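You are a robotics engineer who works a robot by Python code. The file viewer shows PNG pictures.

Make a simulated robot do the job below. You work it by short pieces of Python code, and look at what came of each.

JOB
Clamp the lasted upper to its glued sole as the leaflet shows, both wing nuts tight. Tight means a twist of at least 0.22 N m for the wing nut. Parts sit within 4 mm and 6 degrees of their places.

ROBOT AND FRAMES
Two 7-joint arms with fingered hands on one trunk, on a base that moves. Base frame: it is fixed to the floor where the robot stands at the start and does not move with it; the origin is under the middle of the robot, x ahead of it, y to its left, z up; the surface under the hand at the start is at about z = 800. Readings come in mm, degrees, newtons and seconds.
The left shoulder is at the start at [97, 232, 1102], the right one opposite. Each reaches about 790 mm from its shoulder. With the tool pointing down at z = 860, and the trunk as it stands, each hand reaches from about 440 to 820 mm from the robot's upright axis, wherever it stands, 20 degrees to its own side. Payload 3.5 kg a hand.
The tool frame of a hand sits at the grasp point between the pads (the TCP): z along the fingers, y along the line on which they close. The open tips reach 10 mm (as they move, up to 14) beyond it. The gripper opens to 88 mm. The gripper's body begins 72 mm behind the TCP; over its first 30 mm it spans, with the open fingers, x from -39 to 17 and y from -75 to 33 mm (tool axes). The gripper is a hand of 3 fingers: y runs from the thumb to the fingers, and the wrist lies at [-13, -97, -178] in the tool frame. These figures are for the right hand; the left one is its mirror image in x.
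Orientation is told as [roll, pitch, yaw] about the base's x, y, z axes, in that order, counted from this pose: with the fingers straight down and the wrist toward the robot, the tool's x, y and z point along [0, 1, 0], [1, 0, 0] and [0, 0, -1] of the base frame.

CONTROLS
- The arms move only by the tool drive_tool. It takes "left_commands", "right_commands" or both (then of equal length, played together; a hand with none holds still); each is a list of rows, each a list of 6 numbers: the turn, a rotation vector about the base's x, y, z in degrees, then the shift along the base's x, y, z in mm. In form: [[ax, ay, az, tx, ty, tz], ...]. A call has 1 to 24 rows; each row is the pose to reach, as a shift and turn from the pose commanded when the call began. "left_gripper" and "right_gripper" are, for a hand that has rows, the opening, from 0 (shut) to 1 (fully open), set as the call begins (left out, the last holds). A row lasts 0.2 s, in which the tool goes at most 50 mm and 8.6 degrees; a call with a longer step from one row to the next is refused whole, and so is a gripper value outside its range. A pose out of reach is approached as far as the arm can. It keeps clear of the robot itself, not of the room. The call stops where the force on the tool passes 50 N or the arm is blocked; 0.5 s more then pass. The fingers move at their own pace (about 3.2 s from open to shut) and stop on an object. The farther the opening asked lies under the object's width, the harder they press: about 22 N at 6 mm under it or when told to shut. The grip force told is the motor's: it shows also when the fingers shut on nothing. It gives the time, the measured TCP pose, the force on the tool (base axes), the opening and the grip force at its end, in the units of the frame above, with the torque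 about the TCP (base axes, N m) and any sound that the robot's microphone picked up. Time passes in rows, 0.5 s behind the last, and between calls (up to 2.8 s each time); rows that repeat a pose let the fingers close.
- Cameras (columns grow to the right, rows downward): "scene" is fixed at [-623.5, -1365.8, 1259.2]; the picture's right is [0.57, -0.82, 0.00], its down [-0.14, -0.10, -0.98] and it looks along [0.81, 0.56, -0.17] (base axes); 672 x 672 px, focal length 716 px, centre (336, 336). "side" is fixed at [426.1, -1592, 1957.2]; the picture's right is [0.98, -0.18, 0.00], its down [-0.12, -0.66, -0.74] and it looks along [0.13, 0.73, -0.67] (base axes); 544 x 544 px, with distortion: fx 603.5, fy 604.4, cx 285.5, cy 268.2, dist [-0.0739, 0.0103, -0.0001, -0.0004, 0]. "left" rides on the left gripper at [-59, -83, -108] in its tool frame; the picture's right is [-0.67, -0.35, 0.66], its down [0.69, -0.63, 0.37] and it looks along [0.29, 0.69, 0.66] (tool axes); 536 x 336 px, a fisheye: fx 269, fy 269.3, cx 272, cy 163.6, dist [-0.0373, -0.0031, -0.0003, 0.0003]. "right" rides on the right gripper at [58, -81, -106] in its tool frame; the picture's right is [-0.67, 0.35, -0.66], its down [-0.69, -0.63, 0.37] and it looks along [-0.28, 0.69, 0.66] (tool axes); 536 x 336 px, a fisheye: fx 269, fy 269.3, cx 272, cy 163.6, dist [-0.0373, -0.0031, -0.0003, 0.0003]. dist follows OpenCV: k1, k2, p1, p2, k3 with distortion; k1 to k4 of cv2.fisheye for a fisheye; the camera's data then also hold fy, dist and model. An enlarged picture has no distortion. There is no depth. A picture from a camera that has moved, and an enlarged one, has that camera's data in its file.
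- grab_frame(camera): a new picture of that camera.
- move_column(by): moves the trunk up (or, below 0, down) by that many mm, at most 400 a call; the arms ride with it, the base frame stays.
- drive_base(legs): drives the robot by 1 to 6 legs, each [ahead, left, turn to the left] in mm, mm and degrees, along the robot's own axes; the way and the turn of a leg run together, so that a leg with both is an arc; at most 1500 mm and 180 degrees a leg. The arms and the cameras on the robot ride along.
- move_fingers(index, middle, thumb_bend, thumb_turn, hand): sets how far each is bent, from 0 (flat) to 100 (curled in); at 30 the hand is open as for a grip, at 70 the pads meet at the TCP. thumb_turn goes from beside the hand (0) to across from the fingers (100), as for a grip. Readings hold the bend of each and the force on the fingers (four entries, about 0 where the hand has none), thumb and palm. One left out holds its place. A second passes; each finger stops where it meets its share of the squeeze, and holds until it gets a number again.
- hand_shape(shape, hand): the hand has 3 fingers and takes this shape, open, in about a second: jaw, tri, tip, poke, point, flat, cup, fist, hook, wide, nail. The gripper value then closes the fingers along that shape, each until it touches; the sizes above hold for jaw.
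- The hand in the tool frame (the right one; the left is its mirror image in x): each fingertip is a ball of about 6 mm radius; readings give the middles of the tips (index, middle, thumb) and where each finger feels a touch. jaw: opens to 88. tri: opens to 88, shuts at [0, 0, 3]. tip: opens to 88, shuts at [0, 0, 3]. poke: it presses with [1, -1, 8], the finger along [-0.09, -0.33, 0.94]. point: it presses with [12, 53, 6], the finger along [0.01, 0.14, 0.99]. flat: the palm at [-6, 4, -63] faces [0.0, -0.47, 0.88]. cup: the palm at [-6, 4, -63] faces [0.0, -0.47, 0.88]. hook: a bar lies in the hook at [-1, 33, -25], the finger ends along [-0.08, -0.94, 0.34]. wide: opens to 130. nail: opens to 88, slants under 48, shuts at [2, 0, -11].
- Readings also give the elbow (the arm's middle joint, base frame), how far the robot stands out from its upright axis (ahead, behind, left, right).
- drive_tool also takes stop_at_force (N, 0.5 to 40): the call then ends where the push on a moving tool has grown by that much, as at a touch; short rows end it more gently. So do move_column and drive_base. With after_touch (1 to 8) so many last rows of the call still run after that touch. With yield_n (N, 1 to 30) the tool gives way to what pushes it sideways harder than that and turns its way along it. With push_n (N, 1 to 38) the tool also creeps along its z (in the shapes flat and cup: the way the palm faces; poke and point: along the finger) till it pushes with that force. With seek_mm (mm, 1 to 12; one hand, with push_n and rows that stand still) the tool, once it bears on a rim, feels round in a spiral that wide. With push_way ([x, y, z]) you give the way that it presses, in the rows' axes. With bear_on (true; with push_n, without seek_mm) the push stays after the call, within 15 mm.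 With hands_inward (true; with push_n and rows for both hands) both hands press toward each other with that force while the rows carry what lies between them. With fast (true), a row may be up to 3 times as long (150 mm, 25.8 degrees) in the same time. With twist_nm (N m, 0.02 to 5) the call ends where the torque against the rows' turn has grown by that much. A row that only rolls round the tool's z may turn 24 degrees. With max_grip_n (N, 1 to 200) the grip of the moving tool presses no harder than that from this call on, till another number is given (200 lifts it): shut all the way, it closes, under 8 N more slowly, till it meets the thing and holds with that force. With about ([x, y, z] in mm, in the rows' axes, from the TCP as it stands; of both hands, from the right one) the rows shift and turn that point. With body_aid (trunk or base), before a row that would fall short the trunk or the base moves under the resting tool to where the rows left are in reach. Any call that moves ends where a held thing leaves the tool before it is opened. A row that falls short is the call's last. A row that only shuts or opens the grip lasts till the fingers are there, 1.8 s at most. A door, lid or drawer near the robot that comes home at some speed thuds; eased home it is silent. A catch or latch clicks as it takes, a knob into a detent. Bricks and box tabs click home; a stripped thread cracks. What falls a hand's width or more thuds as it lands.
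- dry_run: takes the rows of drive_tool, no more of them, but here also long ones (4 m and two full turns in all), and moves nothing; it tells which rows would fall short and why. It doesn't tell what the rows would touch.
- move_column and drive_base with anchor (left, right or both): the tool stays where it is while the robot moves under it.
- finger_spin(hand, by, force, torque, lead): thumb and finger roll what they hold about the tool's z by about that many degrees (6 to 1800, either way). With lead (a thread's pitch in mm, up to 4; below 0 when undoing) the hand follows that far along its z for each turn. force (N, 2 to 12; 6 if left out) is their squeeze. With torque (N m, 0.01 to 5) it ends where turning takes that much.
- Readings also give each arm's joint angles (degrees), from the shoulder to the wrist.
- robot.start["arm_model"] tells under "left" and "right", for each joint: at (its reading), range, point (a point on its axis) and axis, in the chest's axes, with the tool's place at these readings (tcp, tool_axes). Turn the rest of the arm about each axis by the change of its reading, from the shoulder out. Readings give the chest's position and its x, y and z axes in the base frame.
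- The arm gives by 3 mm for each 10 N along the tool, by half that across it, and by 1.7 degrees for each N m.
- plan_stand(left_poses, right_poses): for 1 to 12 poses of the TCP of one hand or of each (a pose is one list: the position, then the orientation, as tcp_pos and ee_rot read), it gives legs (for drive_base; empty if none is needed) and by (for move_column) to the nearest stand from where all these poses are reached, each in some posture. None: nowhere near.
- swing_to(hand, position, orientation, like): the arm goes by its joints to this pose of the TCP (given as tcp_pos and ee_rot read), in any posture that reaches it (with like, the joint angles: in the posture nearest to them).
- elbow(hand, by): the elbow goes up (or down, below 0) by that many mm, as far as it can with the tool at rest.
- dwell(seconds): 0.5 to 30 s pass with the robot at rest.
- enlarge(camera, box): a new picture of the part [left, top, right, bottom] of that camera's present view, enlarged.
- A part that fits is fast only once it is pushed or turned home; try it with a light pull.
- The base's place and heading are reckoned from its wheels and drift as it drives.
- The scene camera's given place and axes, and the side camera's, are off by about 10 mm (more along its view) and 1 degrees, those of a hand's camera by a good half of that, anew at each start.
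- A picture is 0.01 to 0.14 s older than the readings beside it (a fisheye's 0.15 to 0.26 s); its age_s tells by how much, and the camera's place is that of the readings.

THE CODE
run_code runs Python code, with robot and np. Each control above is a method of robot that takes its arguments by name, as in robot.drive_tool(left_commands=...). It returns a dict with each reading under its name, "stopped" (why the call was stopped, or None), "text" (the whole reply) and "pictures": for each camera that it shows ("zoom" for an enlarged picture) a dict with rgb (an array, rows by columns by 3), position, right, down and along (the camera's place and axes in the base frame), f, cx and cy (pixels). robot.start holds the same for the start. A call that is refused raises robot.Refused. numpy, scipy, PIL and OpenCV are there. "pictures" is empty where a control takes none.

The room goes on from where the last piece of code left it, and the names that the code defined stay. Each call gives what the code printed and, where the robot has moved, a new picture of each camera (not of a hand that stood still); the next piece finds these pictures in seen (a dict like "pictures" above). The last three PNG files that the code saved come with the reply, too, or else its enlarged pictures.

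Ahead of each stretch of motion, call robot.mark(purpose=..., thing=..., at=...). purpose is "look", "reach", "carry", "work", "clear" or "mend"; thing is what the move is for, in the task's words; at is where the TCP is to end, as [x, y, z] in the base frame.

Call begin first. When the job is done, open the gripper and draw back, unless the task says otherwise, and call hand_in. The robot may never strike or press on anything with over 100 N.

Request:
begin()

```text
The code runs in /workdir/runs/start0.
time: 0.0
left_tcp_pos: [540.6, 181.3, 1173.2]
left_ee_rot: [0.1, 0.1, 0.0]
left_ft_force: [0.4, 0.3, -0.5]
left_moment: [0.02, 0.0, -0.02]
left_opening: 87.6
left_grip_force: 0.1
left_shape: jaw
left_bend: [30.0, 30.0, 30.0, 97.0]
left_finger forces: [0.0, 0.0, 0.1, 0.0, 0.0, 0.1]
left_fingertips: [[-4.4, 49.1, 2.4], [9.2, 50.4, 2.5], [0.2, -49.7, 1.1]]
left_joint angles: [113.0, 67.7, -55.0, 98.7, 123.9, -120.3, 96.7]
left_elbow: [311.8, 409.7, 1216.0]
right_tcp_pos: [478.3, -203.4, 1133.1]
right_ee_rot: [0.0, 0.2, 0.0]
right_ft_force: [-0.3, -0.5, -0.5]
right_moment: [0.03, 0.03, 0.03]
right_opening: 87.5
right_grip_force: 0.1
right_shape: jaw
right_bend: [30.0, 30.0, 30.0, 97.0]
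right_finger forces: [0.1, 0.1, 0.1, 0.0, 0.0, 0.0]
right_fingertips: [[4.7, 49.2, 1.7], [-8.7, 50.3, 2.6], [0.2, -49.7, 0.8]]
right_joint angles: [113.4, 82.0, -60.1, 118.5, -126.7, 110.9, -152.0]
right_elbow: [256.2, -461.5, 1214.4]
trunk travel left (down, up): [-168.0, 286.0]
robot x, y, heading: [0.9, 2.5, 0.1]
stands out: [606.0, 231.0, 482.0, 524.0]
chest position: [40.5, -0.6, 1087.7]
chest axes: [[0.9759, 0.0, -0.2181], [0.0, 1.0, 0.0002], [0.2181, -0.0002, 0.9759]]
at 0 s; pictures: scene, right, left, side
```

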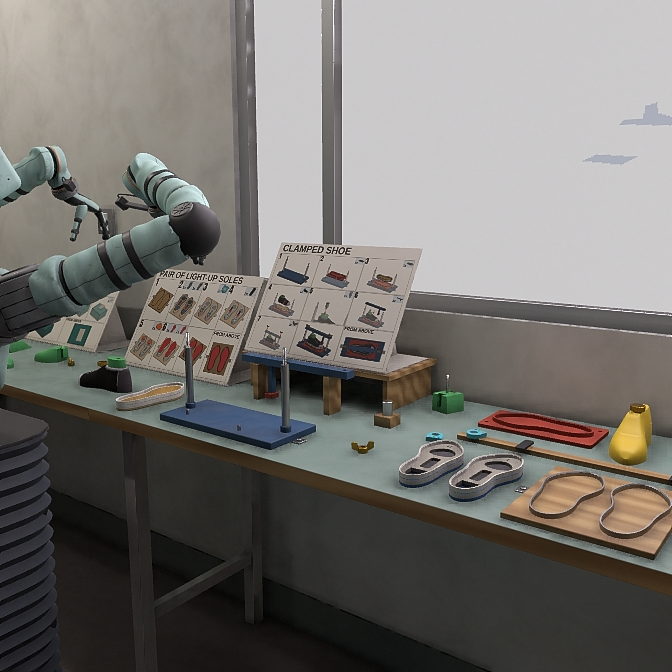

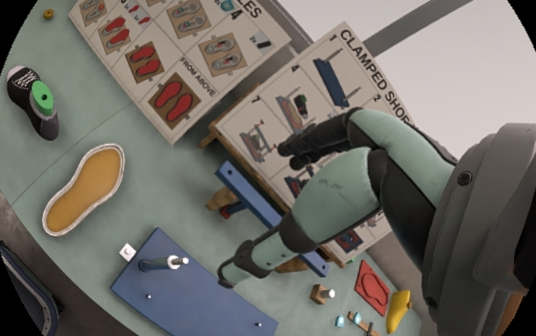

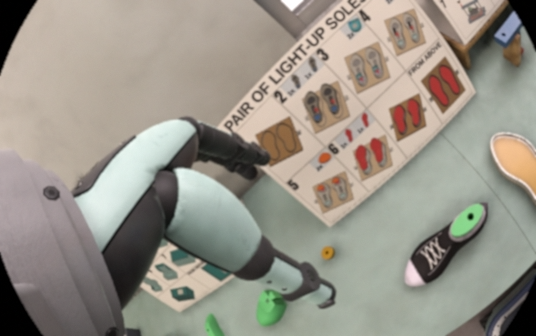

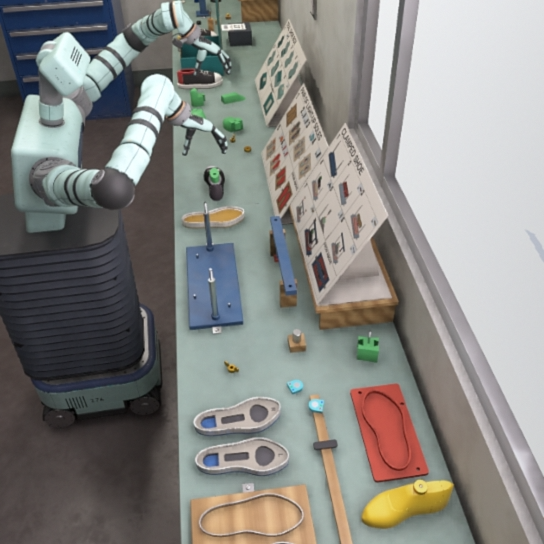

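```python
from PIL import Image
import cv2
def save(p,name): Image.fromarray(np.asarray(p['rgb']).astype(np.uint8)).save(name)
r=robot.enlarge(camera="scene",box=[240,225,430,385])
print(r['text']); print({k:v for k,v in r['pictures']['zoom'].items() if k!='rgb'}, r['pictures']['zoom']['rgb'].shape)
save(r['pictures']['zoom'],'a.png')
r=robot.enlarge(camera="scene",box=[265,245,345,325]);save(r['pictures']['zoom'],'b.png')
r=robot.enlarge(camera="scene",box=[335,250,420,335]);save(r['pictures']['zoom'],'c.png')
print(robot.start.keys())
```

```text
3.54 times; it has an f, cx and cy of its own
{'position': array([ -623.5, -1365.8,  1259.2]), 'right': array([ 0.5669, -0.8238,  0.    ]), 'down': array([-0.1434, -0.0986, -0.9847]), 'along': array([ 0.8112,  0.5582, -0.174 ]), 'f': 2533.4, 'cx': 339.5, 'cy': 445.6, 'age_s': 0.106} (672, 672, 3)
dict_keys(['stopped', 'text', 'time', 'left_tcp_pos', 'left_ee_rot', 'left_ft_force', 'left_moment', 'left_opening', 'left_grip_force', 'left_shape', 'left_bend', 'left_finger forces', 'left_fingertips', 'left_joint angles', 'left_elbow', 'right_tcp_pos', 'right_ee_rot', 'right_ft_force', 'right_moment', 'right_opening', 'right_grip_force', 'right_shape', 'right_bend', 'right_finger forces', 'right_fingertips', 'right_joint angles', 'right_elbow', 'trunk travel left (down, up)', 'robot x, y, heading', 'stands out', 'chest position', 'chest axes', 'pictures', 'arm_model'])
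at 0 s; pictures: a.png, b.png, c.png
```

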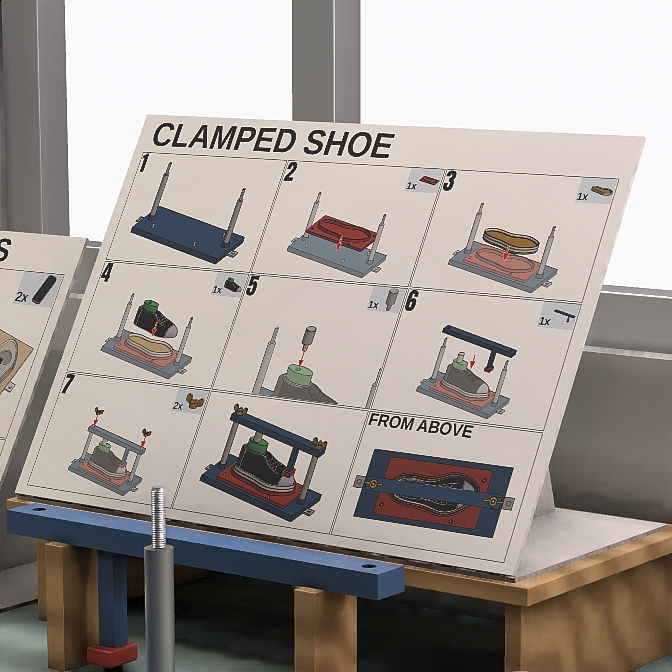

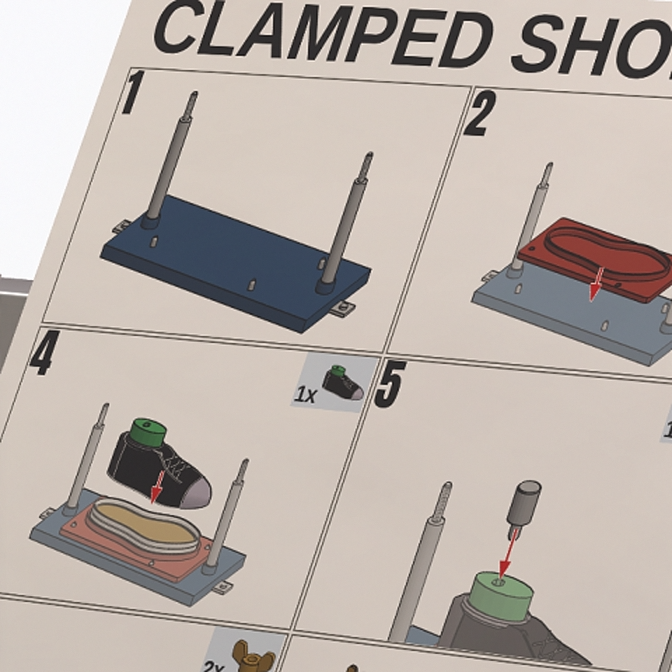

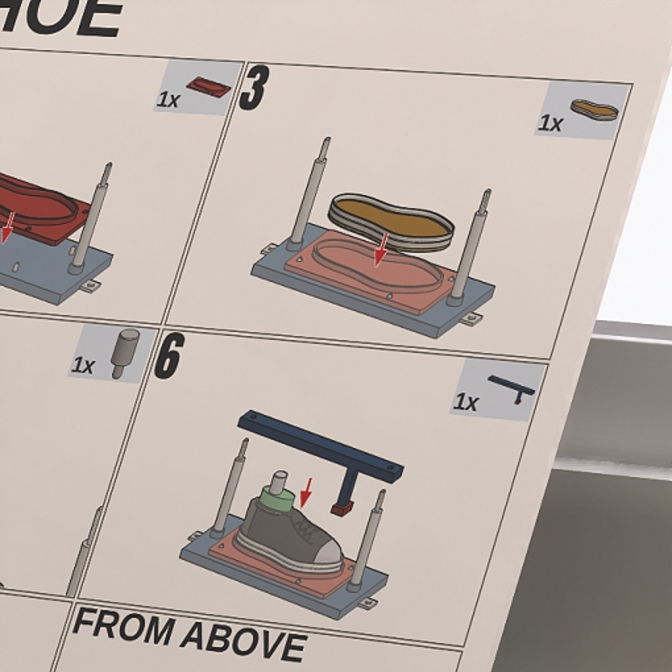

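```python
def enl(cam,box,name=None):
    r=robot.enlarge(camera=cam,box=box); p=r['pictures']['zoom']
    if name: save(p,name)
    return p
enl("scene",[335,318,392,375],'a.png')
enl("scene",[290,315,345,370],'b.png')
enl("scene",[312,252,362,302],'c.png')
```

```text
at 0 s; pictures: a.png, b.png, c.png
```

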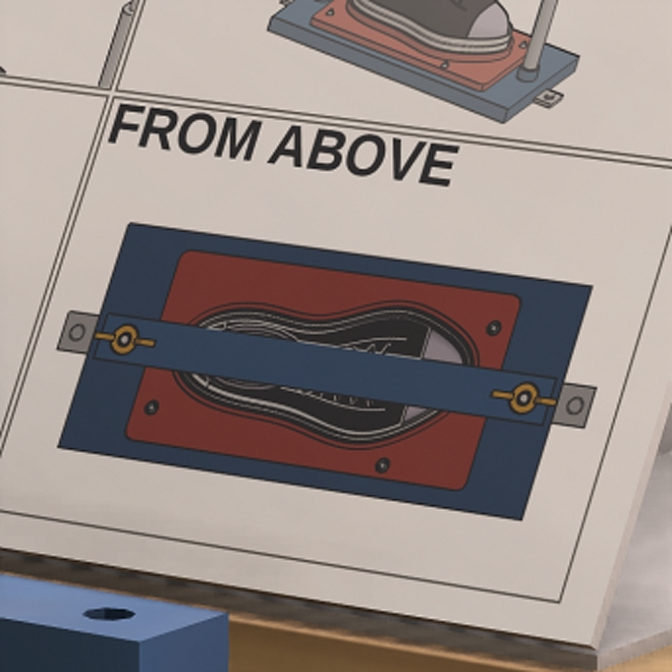

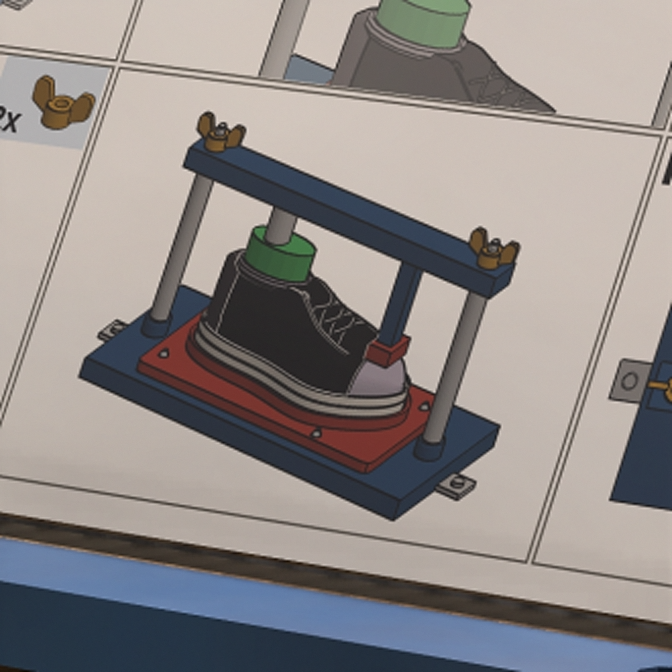

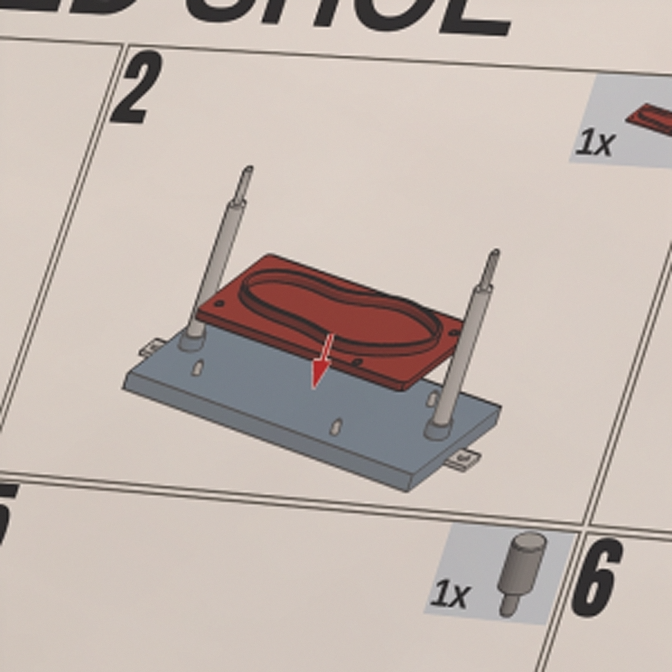

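```python
enl("scene",[150,310,330,490],'a.png')
enl("scene",[20,290,200,470],'b.png')
enl("scene",[330,340,500,510],'c.png')
```

```text
at 0 s; pictures: a.png, b.png, c.png
```

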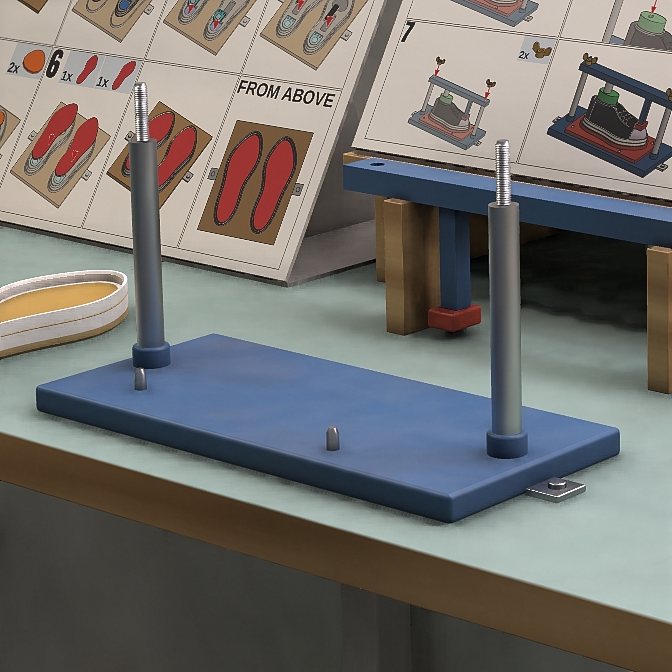

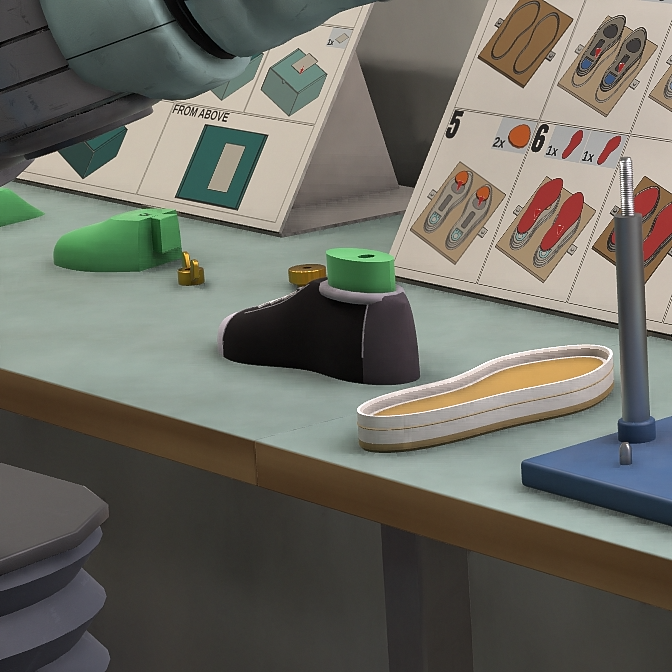

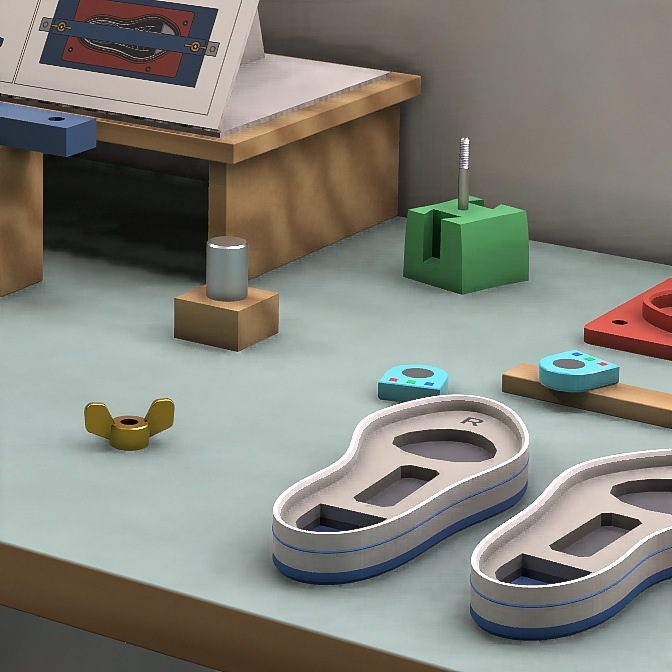

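```python
enl("side",[165,190,325,350],'a.png')
enl("side",[165,100,295,230],'b.png')
enl("side",[210,300,440,530],'c.png')
```

```text
at 0 s; pictures: a.png, b.png, c.png
```

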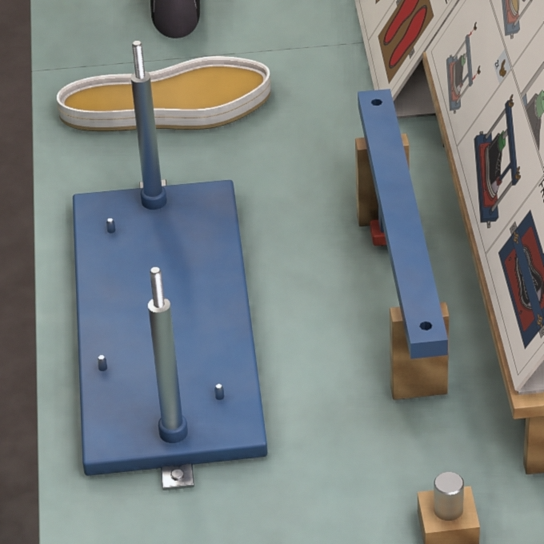

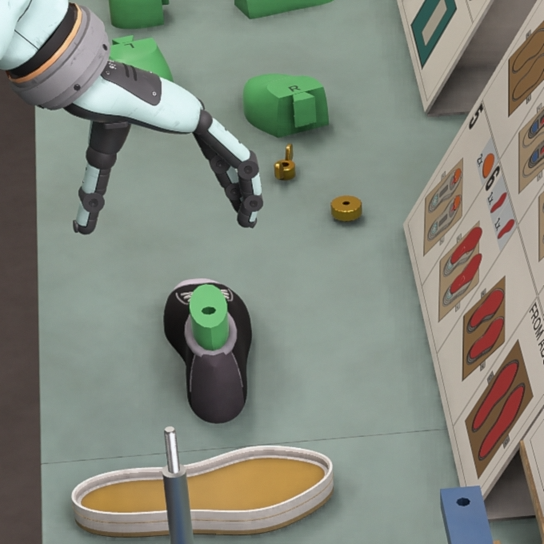

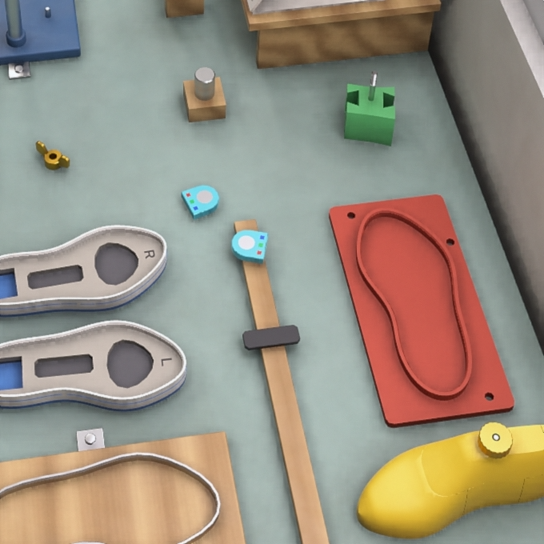

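```python
for c,p in robot.start['pictures'].items():
    print(c,{k:v for k,v in p.items() if k!='rgb'})
import json
print(robot.start['arm_model'])
p=enl("right",[90,190,290,336],'a.png');print({k:v for k,v in p.items() if k!='rgb'},p['rgb'].shape)
p=enl("right",[0,40,180,250],'b.png');print({k:v for k,v in p.items() if k!='rgb'},p['rgb'].shape)
p=enl("left",[230,150,536,336],'c.png');print({k:v for k,v in p.items() if k!='rgb'},p['rgb'].shape)
```

```text
scene {'position': array([ -623.5, -1365.8,  1259.2]), 'right': array([ 0.5669, -0.8238,  0.    ]), 'down': array([-0.1434, -0.0986, -0.9847]), 'along': array([ 0.8112,  0.5582, -0.174 ]), 'f': 716.3, 'cx': 336.0, 'cy': 336.0, 'age_s': 0.106}
right {'position': array([ 397.2, -146.5, 1237.6]), 'right': array([ 0.3498, -0.6695,  0.6552]), 'down': array([-0.6297, -0.6859, -0.3647]), 'along': array([ 0.6935, -0.285 , -0.6616]), 'f': 269.0, 'cx': 272.0, 'cy': 163.6, 'fy': 269.3, 'dist': array([-0.0373, -0.0031, -0.0003,  0.0003]), 'model': 'fisheye', 'age_s': 0.214}
left {'position': array([ 458.9,  120.7, 1281.4]), 'right': array([-0.3491, -0.6695, -0.6556]), 'down': array([-0.63  ,  0.6856, -0.3646]), 'along': array([ 0.6936,  0.2857, -0.6612]), 'f': 269.0, 'cx': 272.0, 'cy': 163.6, 'fy': 269.3, 'dist': array([-0.0373, -0.0031, -0.0003,  0.0003]), 'model': 'fisheye', 'age_s': 0.221}
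side {'position': array([  426.1, -1592. ,  1957.2]), 'right': array([ 0.9843, -0.1765,  0.    ]), 'down': array([-0.1188, -0.6626, -0.7395]), 'along': array([ 0.1305,  0.7279, -0.6732]), 'f': 603.5, 'cx': 285.5, 'cy': 268.2, 'fy': 604.4, 'dist': array([-0.0739,  0.0103, -0.0001, -0.0004,  0.    ]), 'model': 'radial', 'age_s': 0.107}
{'left': {'at': [113.01, 67.75, -55.03, 98.67, 123.87, -120.34, 96.73], 'range': [[-66.0, 170.0], [-23.0, 147.0], [-147.0, 147.0], [2.0, 144.0], [-164.0, 164.0], [-164.0, 164.0], [-172.0, 172.0]], 'point': [[35.8, 173.2, 0.5], [54.0, 232.4, 27.0], [106.7, 292.4, 69.3], [239.8, 411.5, 184.8], [282.2, 352.5, 247.4], [333.6, 193.5, 346.7], [375.5, 193.5, 311.2]], 'axis': [[0.0011, -0.9554, -0.2954], [-0.3942, -0.2718, 0.8779], [-0.583, -0.6645, -0.4675], [0.7302, -0.1762, -0.6601], [-0.2643, 0.8181, -0.5107], [-0.9376, 0.1007, -0.333], [-0.7631, -0.0001, 0.6463]], 'slides': [False, False, False, False, False, False, False], 'tcp': [467.3, 180.8, 194.6], 'tool_axes': [[-0.0007, 1.0, -0.0006], [0.9754, 0.0008, 0.2204], [0.2204, -0.0005, -0.9754]]}, 'right': {'at': [113.39, 81.96, -60.08, 118.51, -126.68, 110.88, -152.02], 'range': [[-66.0, 170.0], [-23.0, 147.0], [-147.0, 147.0], [2.0, 144.0], [-164.0, 164.0], [-164.0, 164.0], [-172.0, 172.0]], 'point': [[35.7, -172.8, 0.6], [53.9, -232.0, 27.2], [89.1, -305.5, 66.1], [186.2, -460.4, 175.0], [228.0, -390.9, 226.2], [280.6, -216.2, 293.4], [322.5, -216.2, 257.9]], 'axis': [[-0.0011, -0.9553, 0.2957], [0.4002, -0.2714, -0.8753], [0.3896, -0.8142, 0.4305], [-0.7606, -0.0208, 0.6489], [0.2704, 0.8985, 0.3458], [0.1187, 0.7647, -0.6334], [0.763, 0.0002, -0.6465]], 'slides': [False, False, False, False, False, False, False], 'tcp': [414.2, -203.5, 141.3], 'tool_axes': [[-0.0004, 1.0, -0.0001], [0.9754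, 0.0004, 0.2203], [0.2203, -0.0001, -0.9754]]}}
{'position': array([ 397.2, -146.5, 1237.6]), 'right': array([ 0.3498, -0.6695,  0.6552]), 'down': array([-0.6297, -0.6859, -0.3647]), 'along': array([ 0.6935, -0.285 , -0.6616]), 'f': 472.3, 'cx': 498.1, 'cy': 8.8, 'age_s': 0.214} (536, 536, 3)
{'position': array([ 397.2, -146.5, 1237.6]), 'right': array([ 0.3498, -0.6695,  0.6552]), 'down': array([-0.6297, -0.6859, -0.3647]), 'along': array([ 0.6935, -0.285 , -0.6616]), 'f': 193.7, 'cx': 415.3, 'cy': 415.3, 'age_s': 0.214} (536, 536, 3)
{'position': array([ 458.9,  120.7, 1281.4]), 'right': array([-0.3491, -0.6695, -0.6556]), 'down': array([-0.63  ,  0.6856, -0.3646]), 'along': array([ 0.6936,  0.2857, -0.6612]), 'f': 229.8, 'cx': 43.1, 'cy': 43.1, 'age_s': 0.221} (536, 536, 3)
at 0 s; pictures: a.png, b.png, c.png
```

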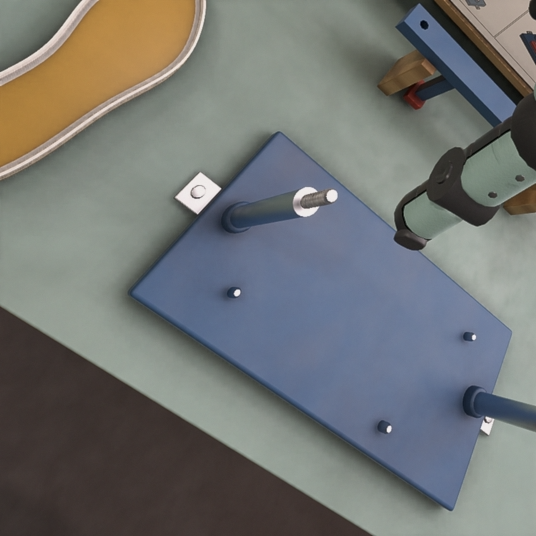

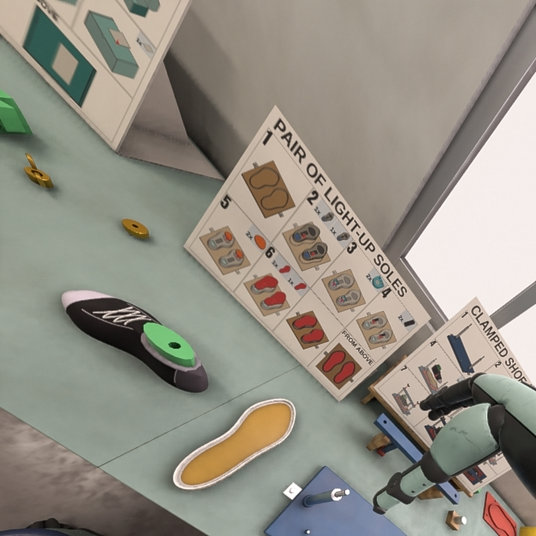

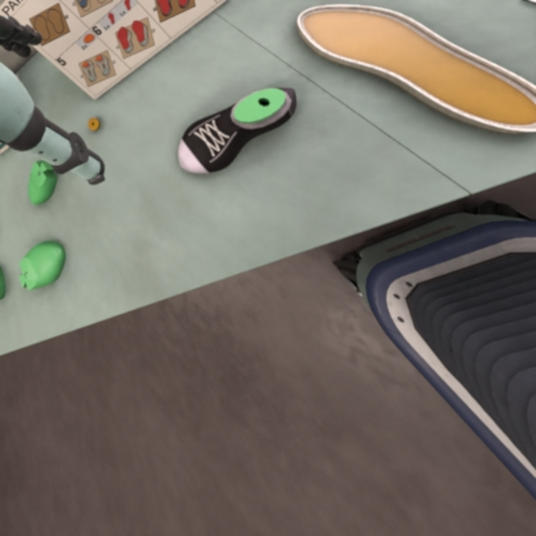

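```python
from scipy.spatial.transform import Rotation as Rot
from scipy.optimize import least_squares
from PIL import ImageDraw
np.set_printoptions(precision=2,suppress=True,linewidth=150)
def Rc(p):
    M=np.array([p['right'],p['down'],p['along']],float)
    U,S,Vt=np.linalg.svd(M); return U@Vt
def proj(p,X):
    X=np.asarray(X,float); sh=X.shape
    c=(X.reshape(-1,3)-p['position'])@Rc(p).T
    m=p.get('model'); fy=p.get('fy',p['f'])
    if m=='fisheye':
        r=np.hypot(c[:,0],c[:,1])+1e-9; th=np.arctan2(r,c[:,2]);k=p['dist']
        td=th*(1+k[0]*th**2+k[1]*th**4+k[2]*th**6+k[3]*th**8)
        x=td*c[:,0]/r;y=td*c[:,1]/r
    else:
        x=c[:,0]/c[:,2];y=c[:,1]/c[:,2]
        if m=='radial':
            k1,k2,p1,p2,k3=p['dist'];r2=x*x+y*y;s=1+k1*r2+k2*r2*r2+k3*r2**3
            x,y=x*s+2*p1*x*y+p2*(r2+2*x*x),y*s+p1*(r2+2*y*y)+2*p2*x*y
    return np.stack([p['cx']+p['f']*x,p['cy']+fy*y],-1).reshape(sh[:-1]+(2,))
def ray(p,u,v):
    m=p.get('model'); fy=p.get('fy',p['f'])
    x=(u-p['cx'])/p['f'];y=(v-p['cy'])/fy
    if m=='fisheye':
        td=np.hypot(x,y)+1e-12;th=td;k=p['dist']
        for i in range(20): th=td/(1+k[0]*th**2+k[1]*th**4+k[2]*th**6+k[3]*th**8)
        d=np.array([np.sin(th)*x/td,np.sin(th)*y/td,np.cos(th)])
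    else:
        if m=='radial':
            k1,k2,p1,p2,k3=p['dist'];x0,y0=x,y
            for i in range(20):
                r2=x*x+y*y;s=1+k1*r2+k2*r2*r2+k3*r2**3
                x,y=(x0-2*p1*x*y-p2*(r2+2*x*x))/s,(y0-p1*(r2+2*y*y)-2*p2*x*y)/s
        d=np.array([x,y,1.]);d/=np.linalg.norm(d)
    return np.array(p['position'],float),d@Rc(p)
def onz(p,u,v,z):
    o,d=ray(p,u,v);return o+d*(z-o[2])/d[2]
def tri(obs):
    A=np.zeros((3,3));b=np.zeros(3);rs=[ray(*o) for o in obs]
    for o,d in rs:
        M=np.eye(3)-np.outer(d,d);A+=M;b+=M@o
    X=np.linalg.solve(A,b)
    return X,[round(float(np.linalg.norm(np.cross(X-o,d))),1) for o,d in rs]
def grab(cam):
    r=robot.grab_frame(camera=cam); return r['pictures'][cam]
def look(cam,X,half,name=None,base=None):
    b=base or grab(cam); uv=proj(b,X); d=np.linalg.norm(np.array(X)-b['position']); h=max(half*b['f']/d,6)
    H,W=b['rgb'].shape[:2]
    box=[int(max(0,uv[0]-h)),int(max(0,uv[1]-h)),int(min(W,uv[0]+h+1)),int(min(H,uv[1]+h+1))]
    return enl(cam,box,name)
S=enl("scene",[150,310,330,490]); D=enl("side",[165,190,325,350]); Rr=enl("right",[90,190,290,336])
pts={'rodL':[(S,140,83),(D,137,43),(Rr,332,196)],'rodR':[(S,502,141),(D,155,270)],
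'cNL':[(S,37,386),(D,73,195),(Rr,130,293)],'cNR':[(S,451,497),(D,84,464),(Rr,453,510)],'cFL':[(S,215,334),(D,233,181),(Rr,278,131)],'cFR':[(S,620,429),(D,267,446),(Rr,512,330)],
'p1':[(S,140,369),(D,110,221),(Rr,237,293)],'p2':[(S,333,428),(D,101,357),(Rr,389,429)],'p3':[(D,219,386),(Rr,474,337)]}
for k,o in pts.items(): print(k,*tri(o))
```

```text
rodL [ 459.93 -227.97  989.3 ] [6.5, 17.7, 14.6]
rodR [ 435.75 -519.48  994.85] [3.4, 3.4]
cNL [ 393.96 -204.08  817.17] [7.3, 19.2, 16.5]
cNR [ 382.7  -519.39  811.41] [9.0, 16.3, 13.2]
cFL [ 529.04 -211.36  820.65] [6.1, 17.3, 13.4]
cFR [ 520.12 -524.18  812.74] [10.3, 16.3, 12.2]
p1 [ 422.39 -258.72  829.63] [7.1, 18.4, 15.3]
p2 [ 403.81 -421.03  826.48] [8.1, 17.0, 13.8]
p3 [ 489.14 -467.75  818.7 ] [13.0, 13.0]
at 0 s; pictures: 017_zoom.png, 018_zoom.png, 019_zoom.png
```

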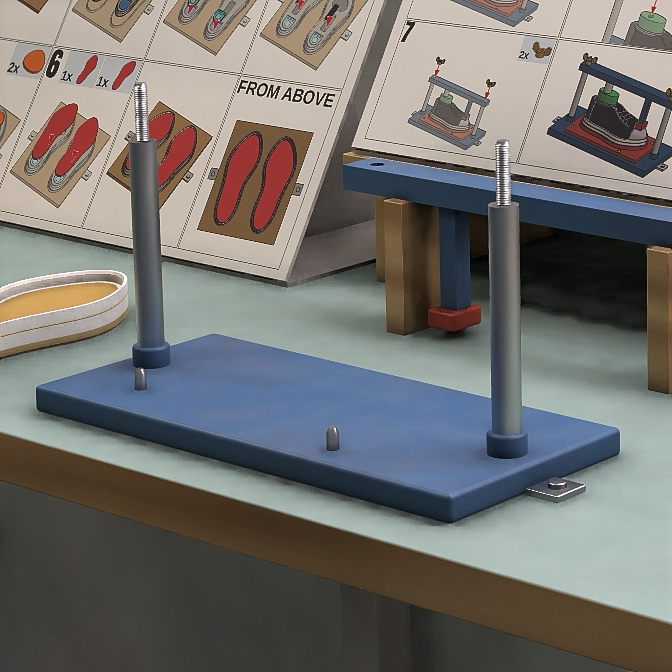

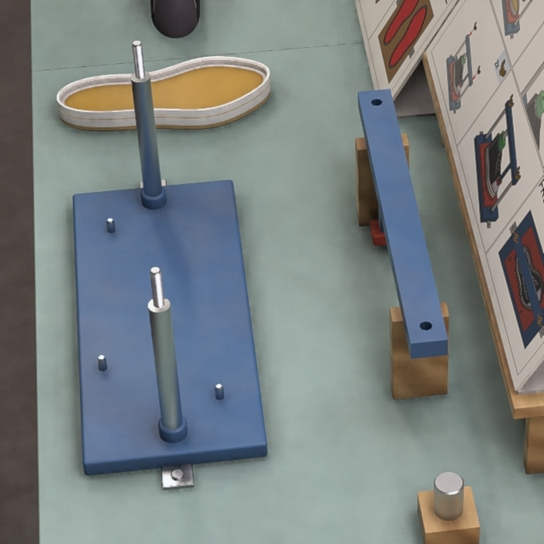

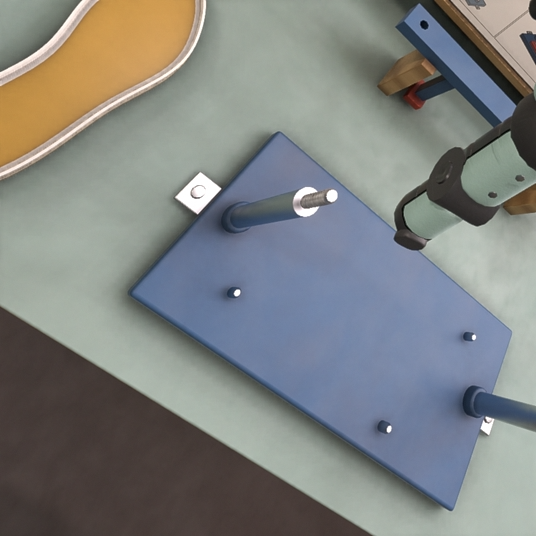

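```python
R0=np.array([[0,1,0],[1,0,0],[0,0,-1.]]).T
def Rtool(rpy): return Rot.from_euler('xyz',rpy,degrees=True).as_matrix()@R0
def rpy_of(R): return Rot.from_matrix(R@R0.T).as_euler('xyz',degrees=True)
st=robot.start
def tipsW(st,h): return np.array(st[h+'_fingertips'])@Rtool(st[h+'_ee_rot']).T+np.array(st[h+'_tcp_pos'])
def draw(p,Xs,name=None,col=(255,0,0),r=3,img=None,line=False):
    im=img or Image.fromarray(np.asarray(p['rgb']).astype(np.uint8)); d=ImageDraw.Draw(im)
    uv=proj(p,np.array(Xs,float).reshape(-1,3))
    if line: d.line([tuple(x) for x in uv],fill=col)
    else:
        for u,v in uv: d.line([(u-r,v),(u+r,v)],fill=col);d.line([(u,v-r),(u,v+r)],fill=col)
    if name: im.save(name)
    return im
def mosaic(ims,name,cols=2):
    ims=[Image.fromarray(np.asarray(i['rgb']).astype(np.uint8)) if isinstance(i,dict) else i for i in ims]
    w=max(i.width for i in ims);h=max(i.height for i in ims);rows=(len(ims)+cols-1)//cols
    M=Image.new('RGB',(w*min(cols,len(ims)),h*rows))
    for k,i in enumerate(ims): M.paste(i,((k%cols)*w,(k//cols)*h))
    M.save(name);print(name,'cell',w,h)
tr=tipsW(st,'right');tl=tipsW(st,'left');print(tr,tl)
Z={}
Z['sc_h']=enl('scene',[55,165,165,275]);Z['sd_r']=enl('side',[170,105,240,175]);Z['sd_l']=enl('side',[175,20,245,90])
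draw(Z['sc_h'],np.vstack([tr,tl]),'a.png')
mosaic([draw(Z['sd_r'],tr),draw(Z['sd_l'],tl)],'b.png')
Z['r_h']=enl('right',[190,110,390,310]);Z['l_h']=enl('left',[180,120,380,320])
mosaic([draw(Z['r_h'],tr),draw(Z['l_h'],tl)],'c.png')
```

```text
[[ 527.49 -198.7  1131.23]
 [ 528.59 -212.1  1130.32]
 [ 428.6  -203.2  1132.47]] [[ 589.7   176.9  1170.71]
 [ 591.    190.5  1170.63]
 [ 490.9   181.5  1172.19]]
b.png cell 544 544
c.png cell 536 536
at 0 s; pictures: a.png, b.png, c.png
```

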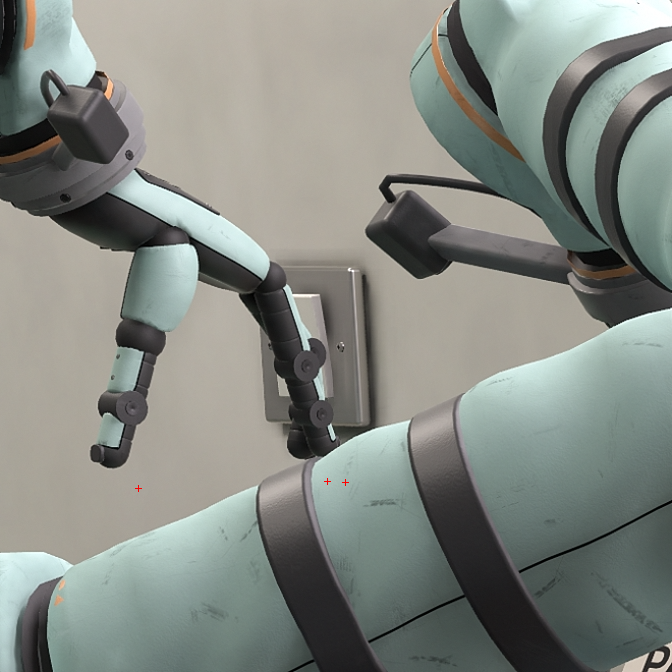

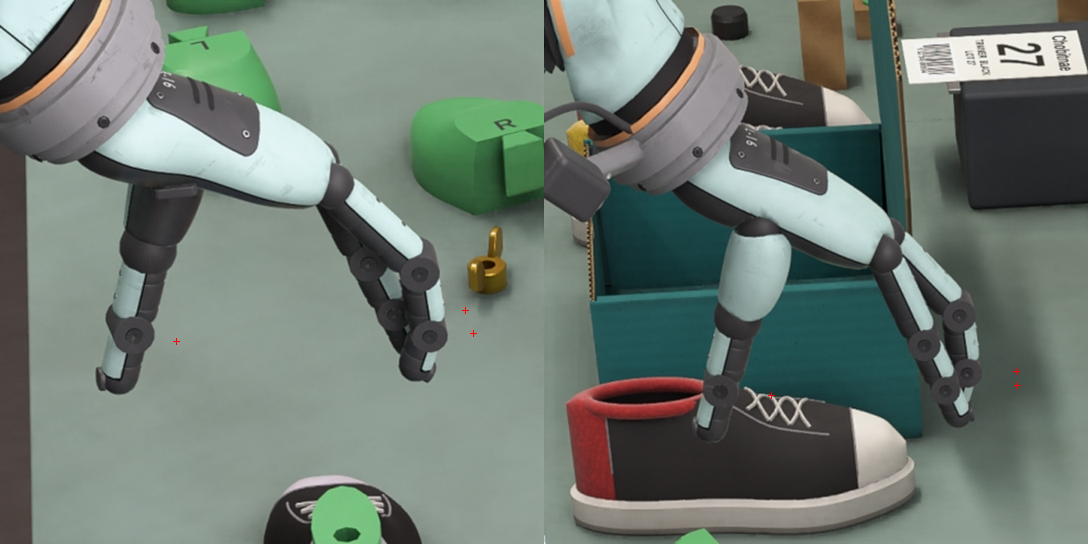

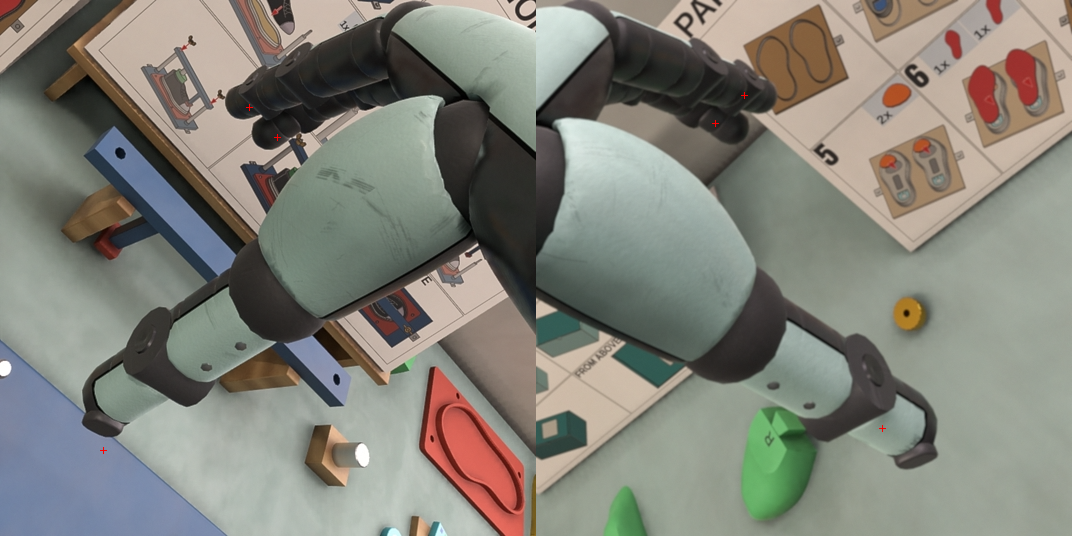

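```python
CAL={c:np.zeros(6) for c in ['scene','side','left','right']}   # rot (deg, camera axes), shift (mm, camera axes)
_enl0=enl
def enl(cam,box,name=None):
    r=robot.enlarge(camera=cam,box=[int(b) for b in box]); p=dict(r['pictures']['zoom']); p['cam']=cam
    if name: save(p,name)
    return p
def grab(cam):
    p=dict(robot.grab_frame(camera=cam)['pictures'][cam]); p['cam']=cam; return p
def cor(p,cal=None):
    c=(cal or CAL)[p['cam']]; R=Rc(p); q=dict(p)
    R2=Rot.from_rotvec(c[:3],degrees=True).as_matrix()@R
    q['right'],q['down'],q['along']=R2; q['position']=np.array(p['position'])+c[3:]@R
    return q
S['cam']='scene';D['cam']='side';Rr['cam']='right'
for k,c in [('sc_h','scene'),('sd_r','side'),('sd_l','side'),('r_h','right'),('l_h','left')]: Z[k]['cam']=c
S2=enl("scene",[20,290,200,470]);S3=enl("scene",[330,340,500,510]);D2=enl("side",[165,100,295,230]);D3=enl("side",[210,300,440,530])
R2=enl("right",[0,40,180,250]);L2=enl("left",[230,150,536,336])
pts.update({'lasthole':[(S2,368,256),(D2,208,310),(R2,174,346),(L2,264,102)],
'knurl':[(S2,308,268),(D2,346,204),(R2,135,228),(L2,93,124),(Z['l_h'],907-536,313)],
'nutL':[(D2,285,165),(R2,38,175)],
'barL':[(S,377,164),(D,376,102),(Rr,424,24),(Z['r_h'],120,153)],
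'barR':[(S3,58,118),(D,426,325),(Z['r_h'],336,380)],
'hpin':[(S3,227,241),(D,449,482),(Z['r_h'],362,455)],
'nutR':[(S3,129,421),(D3,52,157)],
'padh3':[(S3,620,322),(D3,351,215),(Z['r_h'],432,438)],
'leaf2BL':[(S2,393,279),(D2,405,226),(R2,185,246),(L2,95,98),(Z['l_h'],911-536,250)],
})
known=[(Z['sc_h'],113,452,tl[2]),(Z['sc_h'],302,443,tl[1]),(Z['sd_r'],119,376,tr[2]),(Z['sd_r'],416,365,tr[1]),(Z['sd_l'],168,427,tl[2]),(Z['sd_l'],413,412,tl[0]),
(Z['r_h'],242,103,tr[0]),(Z['r_h'],268,133,tr[1]),(Z['r_h'],111,404,tr[2]),(Z['l_h'],758-536,96,tl[0]),(Z['l_h'],731-536,127,tl[1]),(Z['l_h'],907-536,431,tl[2])]
def rres(q,u,v,X):
    o,d=ray(q,u,v); e=X-o; n=np.linalg.norm(e); return np.cross(e,d),n
def BA(pts,known,extra=None,sig={'scene':0.6,'side':0.6,'left':0.7,'right':0.6},verbose=True):
    cams=list(CAL);names=list(pts)
    X0=np.array([tri([(cor(p),u,v) for p,u,v in pts[n]])[0] for n in names])
    def unp(x): return {c:x[6*i:6*i+6] for i,c in enumerate(cams)},dict(zip(names,x[24:].reshape(-1,3)))
    def f(x):
        cal,X=unp(x);r=[];cache={}
        def C(p):
            if id(p) not in cache: cache[id(p)]=cor(p,cal)
            return cache[id(p)]
        for n in names:
            for p,u,v in pts[n]: r.append(rres(C(p),u,v,X[n])[0]/sig[p['cam']])
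        for p,u,v,K in known: r.append(rres(C(p),u,v,K)[0]/(0.8 if p['cam'] in('scene','side') else 0.6))
        for c in cams:
            s=1 if c in('scene','side') else .6
            r.append(cal[c][:3]/(1*s));r.append(cal[c][3:]/(10*s))
        if extra: r.append(np.array(extra(X)))
        return np.concatenate(r)
    s=least_squares(f,np.concatenate([np.concatenate([CAL[c] for c in cams]),X0.ravel()]),loss='soft_l1',f_scale=2,max_nfev=25)
    cal,X=unp(s.x);CAL.update(cal)
    if verbose:
        print(CAL)
        for n in names: print(n,X[n],[round(float(np.linalg.norm(rres(cor(p),u,v,X[n])[0])),1) for p,u,v in pts[n]])
        print([round(float(np.linalg.norm(rres(cor(p),u,v,K)[0])),1) for p,u,v,K in known])
    return X
def ex(X): return [(X[a][2]-X[b][2])/0.3 for a,b in [('cNL','cNR'),('cNL','cFL'),('cFL','cFR'),('rodL','rodR'),('p1','p2'),('p2','p3'),('barL','barR'),('nutL','nutR')]]
import time;t=time.time()
P=BA(pts,known,ex);print(time.time()-t)
Image.new('RGB',(8,8)).save('a.png')
```

```text
{'scene': array([  0.57,  -0.37,  -0.07, -10.24,  -6.57,  18.7 ]), 'side': array([-0.02, -0.28, -0.93,  6.18, -5.8 , -1.27]), 'left': array([ 0.09, -1.6 ,  0.56, -9.25, -1.1 , -1.64]), 'right': array([  0.67,  -0.56,   0.96,  -0.5 ,  -0.16, -16.16])}
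rodL [ 464.72 -228.5   986.37] [0.4, 0.5, 1.0]
rodR [ 451.09 -504.08  986.35] [0.2, 0.4]
cNL [ 395.72 -205.69  817.94] [0.8, 1.4, 0.7]
cNR [ 380.2  -524.2   818.12] [0.4, 1.5, 0.8]
cFL [ 532.96 -212.82  817.76] [0.7, 1.0, 0.9]
cFR [ 518.32 -530.19  817.73] [0.5, 0.7, 0.5]
p1 [ 423.72 -261.29  830.68] [0.3, 0.7, 0.6]
p2 [ 402.71 -425.66  831.05] [0.7, 1.6, 0.4]
p3 [ 489.14 -473.63  833.77] [1.9, 0.2]
lasthole [511.62  62.62 884.32] [0.6, 0.9, 0.9, 0.4]
knurl [650.08 302.74 819.57] [2.6, 1.0, 4.5, 0.4, 0.5]
nutL [588.99 319.52 853.8 ] [13.0, 8.7]
barL [ 657.15 -238.83  905.11] [0.8, 1.1, 0.5, 0.3]
barR [ 644.57 -514.9   905.17] [1.0, 0.4, 0.8]
hpin [ 638.4  -626.63  855.17] [0.4, 0.5, 0.6]
nutR [ 466.37 -684.05  832.23] [16.4, 2.0]
padh3 [ 750.79 -801.17  812.72] [0.3, 0.3, 0.4]
leaf2BL [698.03 271.66 809.18] [3.4, 1.8, 0.9, 0.9, 1.6]
[1.1, 2.0, 1.3, 2.0, 1.9, 1.4, 0.5, 0.5, 0.8, 0.8, 1.0, 0.6]
4.1359007358551025
at 0 s; pictures: a.png
```

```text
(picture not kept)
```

```python
def boxfor(b,Xs,pad=1):
    uv=proj(cor(b),Xs);H,W=b['rgb'].shape[:2]
    lo=np.floor(uv.min(0))-pad;hi=np.ceil(uv.max(0))+pad
    c=(lo+hi)/2
    if not(0<c[0]<W and 0<c[1]<H): return None
    h=max((hi-lo).max()/2,8)
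    return [max(0,c[0]-h),max(0,c[1]-h),min(W,c[0]+h),min(H,c[1]+h)]
def sample(p,G):
    uv=proj(cor(p),G).astype(np.float32)-0.5
    return cv2.remap(np.asarray(p['rgb']).astype(np.uint8),uv[...,0],uv[...,1],cv2.INTER_LINEAR)
def patch(cam,X,half=25,n=200,b=None,p=None):
    b=b or p or grab(cam);q=cor(b);X=np.array(X,float)
    a=X-q['position'];a/=np.linalg.norm(a)
    r=np.cross(a,[0,0,1.]) if abs(a[2])<0.9 else np.cross(a,[1.,0,0]); r/=np.linalg.norm(r);d=np.cross(a,r)
    s=(np.arange(n)+.5-n/2)*2*half/n
    G=X+s[None,:,None]*r+s[:,None,None]*d
    if p is None:
        bx=boxfor(b,G[::n-1,::n-1].reshape(-1,3))
        if bx is None: return {'rgb':np.zeros((n,n,3),np.uint8)}
        p=enl(cam,bx)
    return {'rgb':sample(p,G),'p':p,'q':cor(p),'X':X,'r':r,'d':d,'s':2*half/n,'n':n}
def pobs(t,u,v):
    W=t['X']+(u-t['n']/2)*t['s']*t['r']+(v-t['n']/2)*t['s']*t['d']
    uv=proj(t['q'],W);return (t['p'],uv[0],uv[1])
def tproj(t,Xs):
    Xs=np.array(Xs,float).reshape(-1,3);uv=proj(cor(t['p']),Xs);out=[]
    nrm=np.cross(t['r'],t['d'])
    for u,v in uv:
        o,d=ray(t['q'],u,v);W=o+d*((t['X']-o)@nrm)/(d@nrm)-t['X'];out.append([W@t['r']/t['s']+t['n']/2,W@t['d']/t['s']+t['n']/2])
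    return np.array(out)
def tim(t,label='',marks=None,lines=None,cross=True):
    im=Image.fromarray(t['rgb']);d=ImageDraw.Draw(im);n=im.width;c=n//2
    if cross:
        for a,b in [((c-12,c),(c-4,c)),((c+4,c),(c+12,c)),((c,c-12),(c,c-4)),((c,c+4),(c,c+12))]: d.line([a,b],fill=(255,0,255))
    if 'p' in t:
        if marks is not None:
            for u,v in tproj(t,marks)-.5: d.line([(u-4,v),(u+4,v)],fill=(255,0,255));d.line([(u,v-4),(u,v+4)],fill=(255,0,255))
        for L in (lines or []): d.line([tuple(x) for x in tproj(t,L)-.5],fill=(255,0,255))
    d.text((2,2),label,fill=(255,255,0));d.rectangle([0,0,n-1,n-1],outline=(0,0,0));return im
pts2={k:v for k,v in pts.items()}
def ex(X): return [(X[a][2]-X[b][2])/0.3 for a,b in [('cNL','cNR'),('cNL','cFL'),('cFL','cFR'),('rodL','rodR'),('p1','p2'),('p2','p3'),('barL','barR')]]
P=BA(pts,known,ex,verbose=False);print(P['nutL'],P['nutR'],CAL)
B={c:grab(c) for c in CAL}
T={}
def sheet(names,fn,half=20):
    ims=[]
    for n in names:
        for c in ['scene','side','right','left']:
            T[n,c]=patch(c,P[n],half,200,B[c]);ims.append(tim(T[n,c],n+' '+c))
    mosaic(ims,fn,4)
sheet(['rodL','rodR','p1','p2','p3'],'a.png');sheet(['barL','barR','hpin','nutR','padh3'],'b.png');sheet(['lasthole','knurl','nutL','leaf2BL'],'c.png')
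```

```text
[612.5  394.88 812.56] [ 472.79 -669.03  813.13] {'scene': array([ 0.62, -0.19, -0.11, -6.23, -6.86, 24.63]), 'side': array([-0.08, -0.71, -0.45, -2.36, -6.96, -1.91]), 'left': array([ 0.47, -0.28,  0.08, -5.47, -2.27, -1.68]), 'right': array([ -0.12,  -0.46,   0.65,  -0.15,   1.82, -16.98])}
a.png cell 200 200
b.png cell 200 200
c.png cell 200 200
at 0 s; pictures: a.png, b.png, c.png
```

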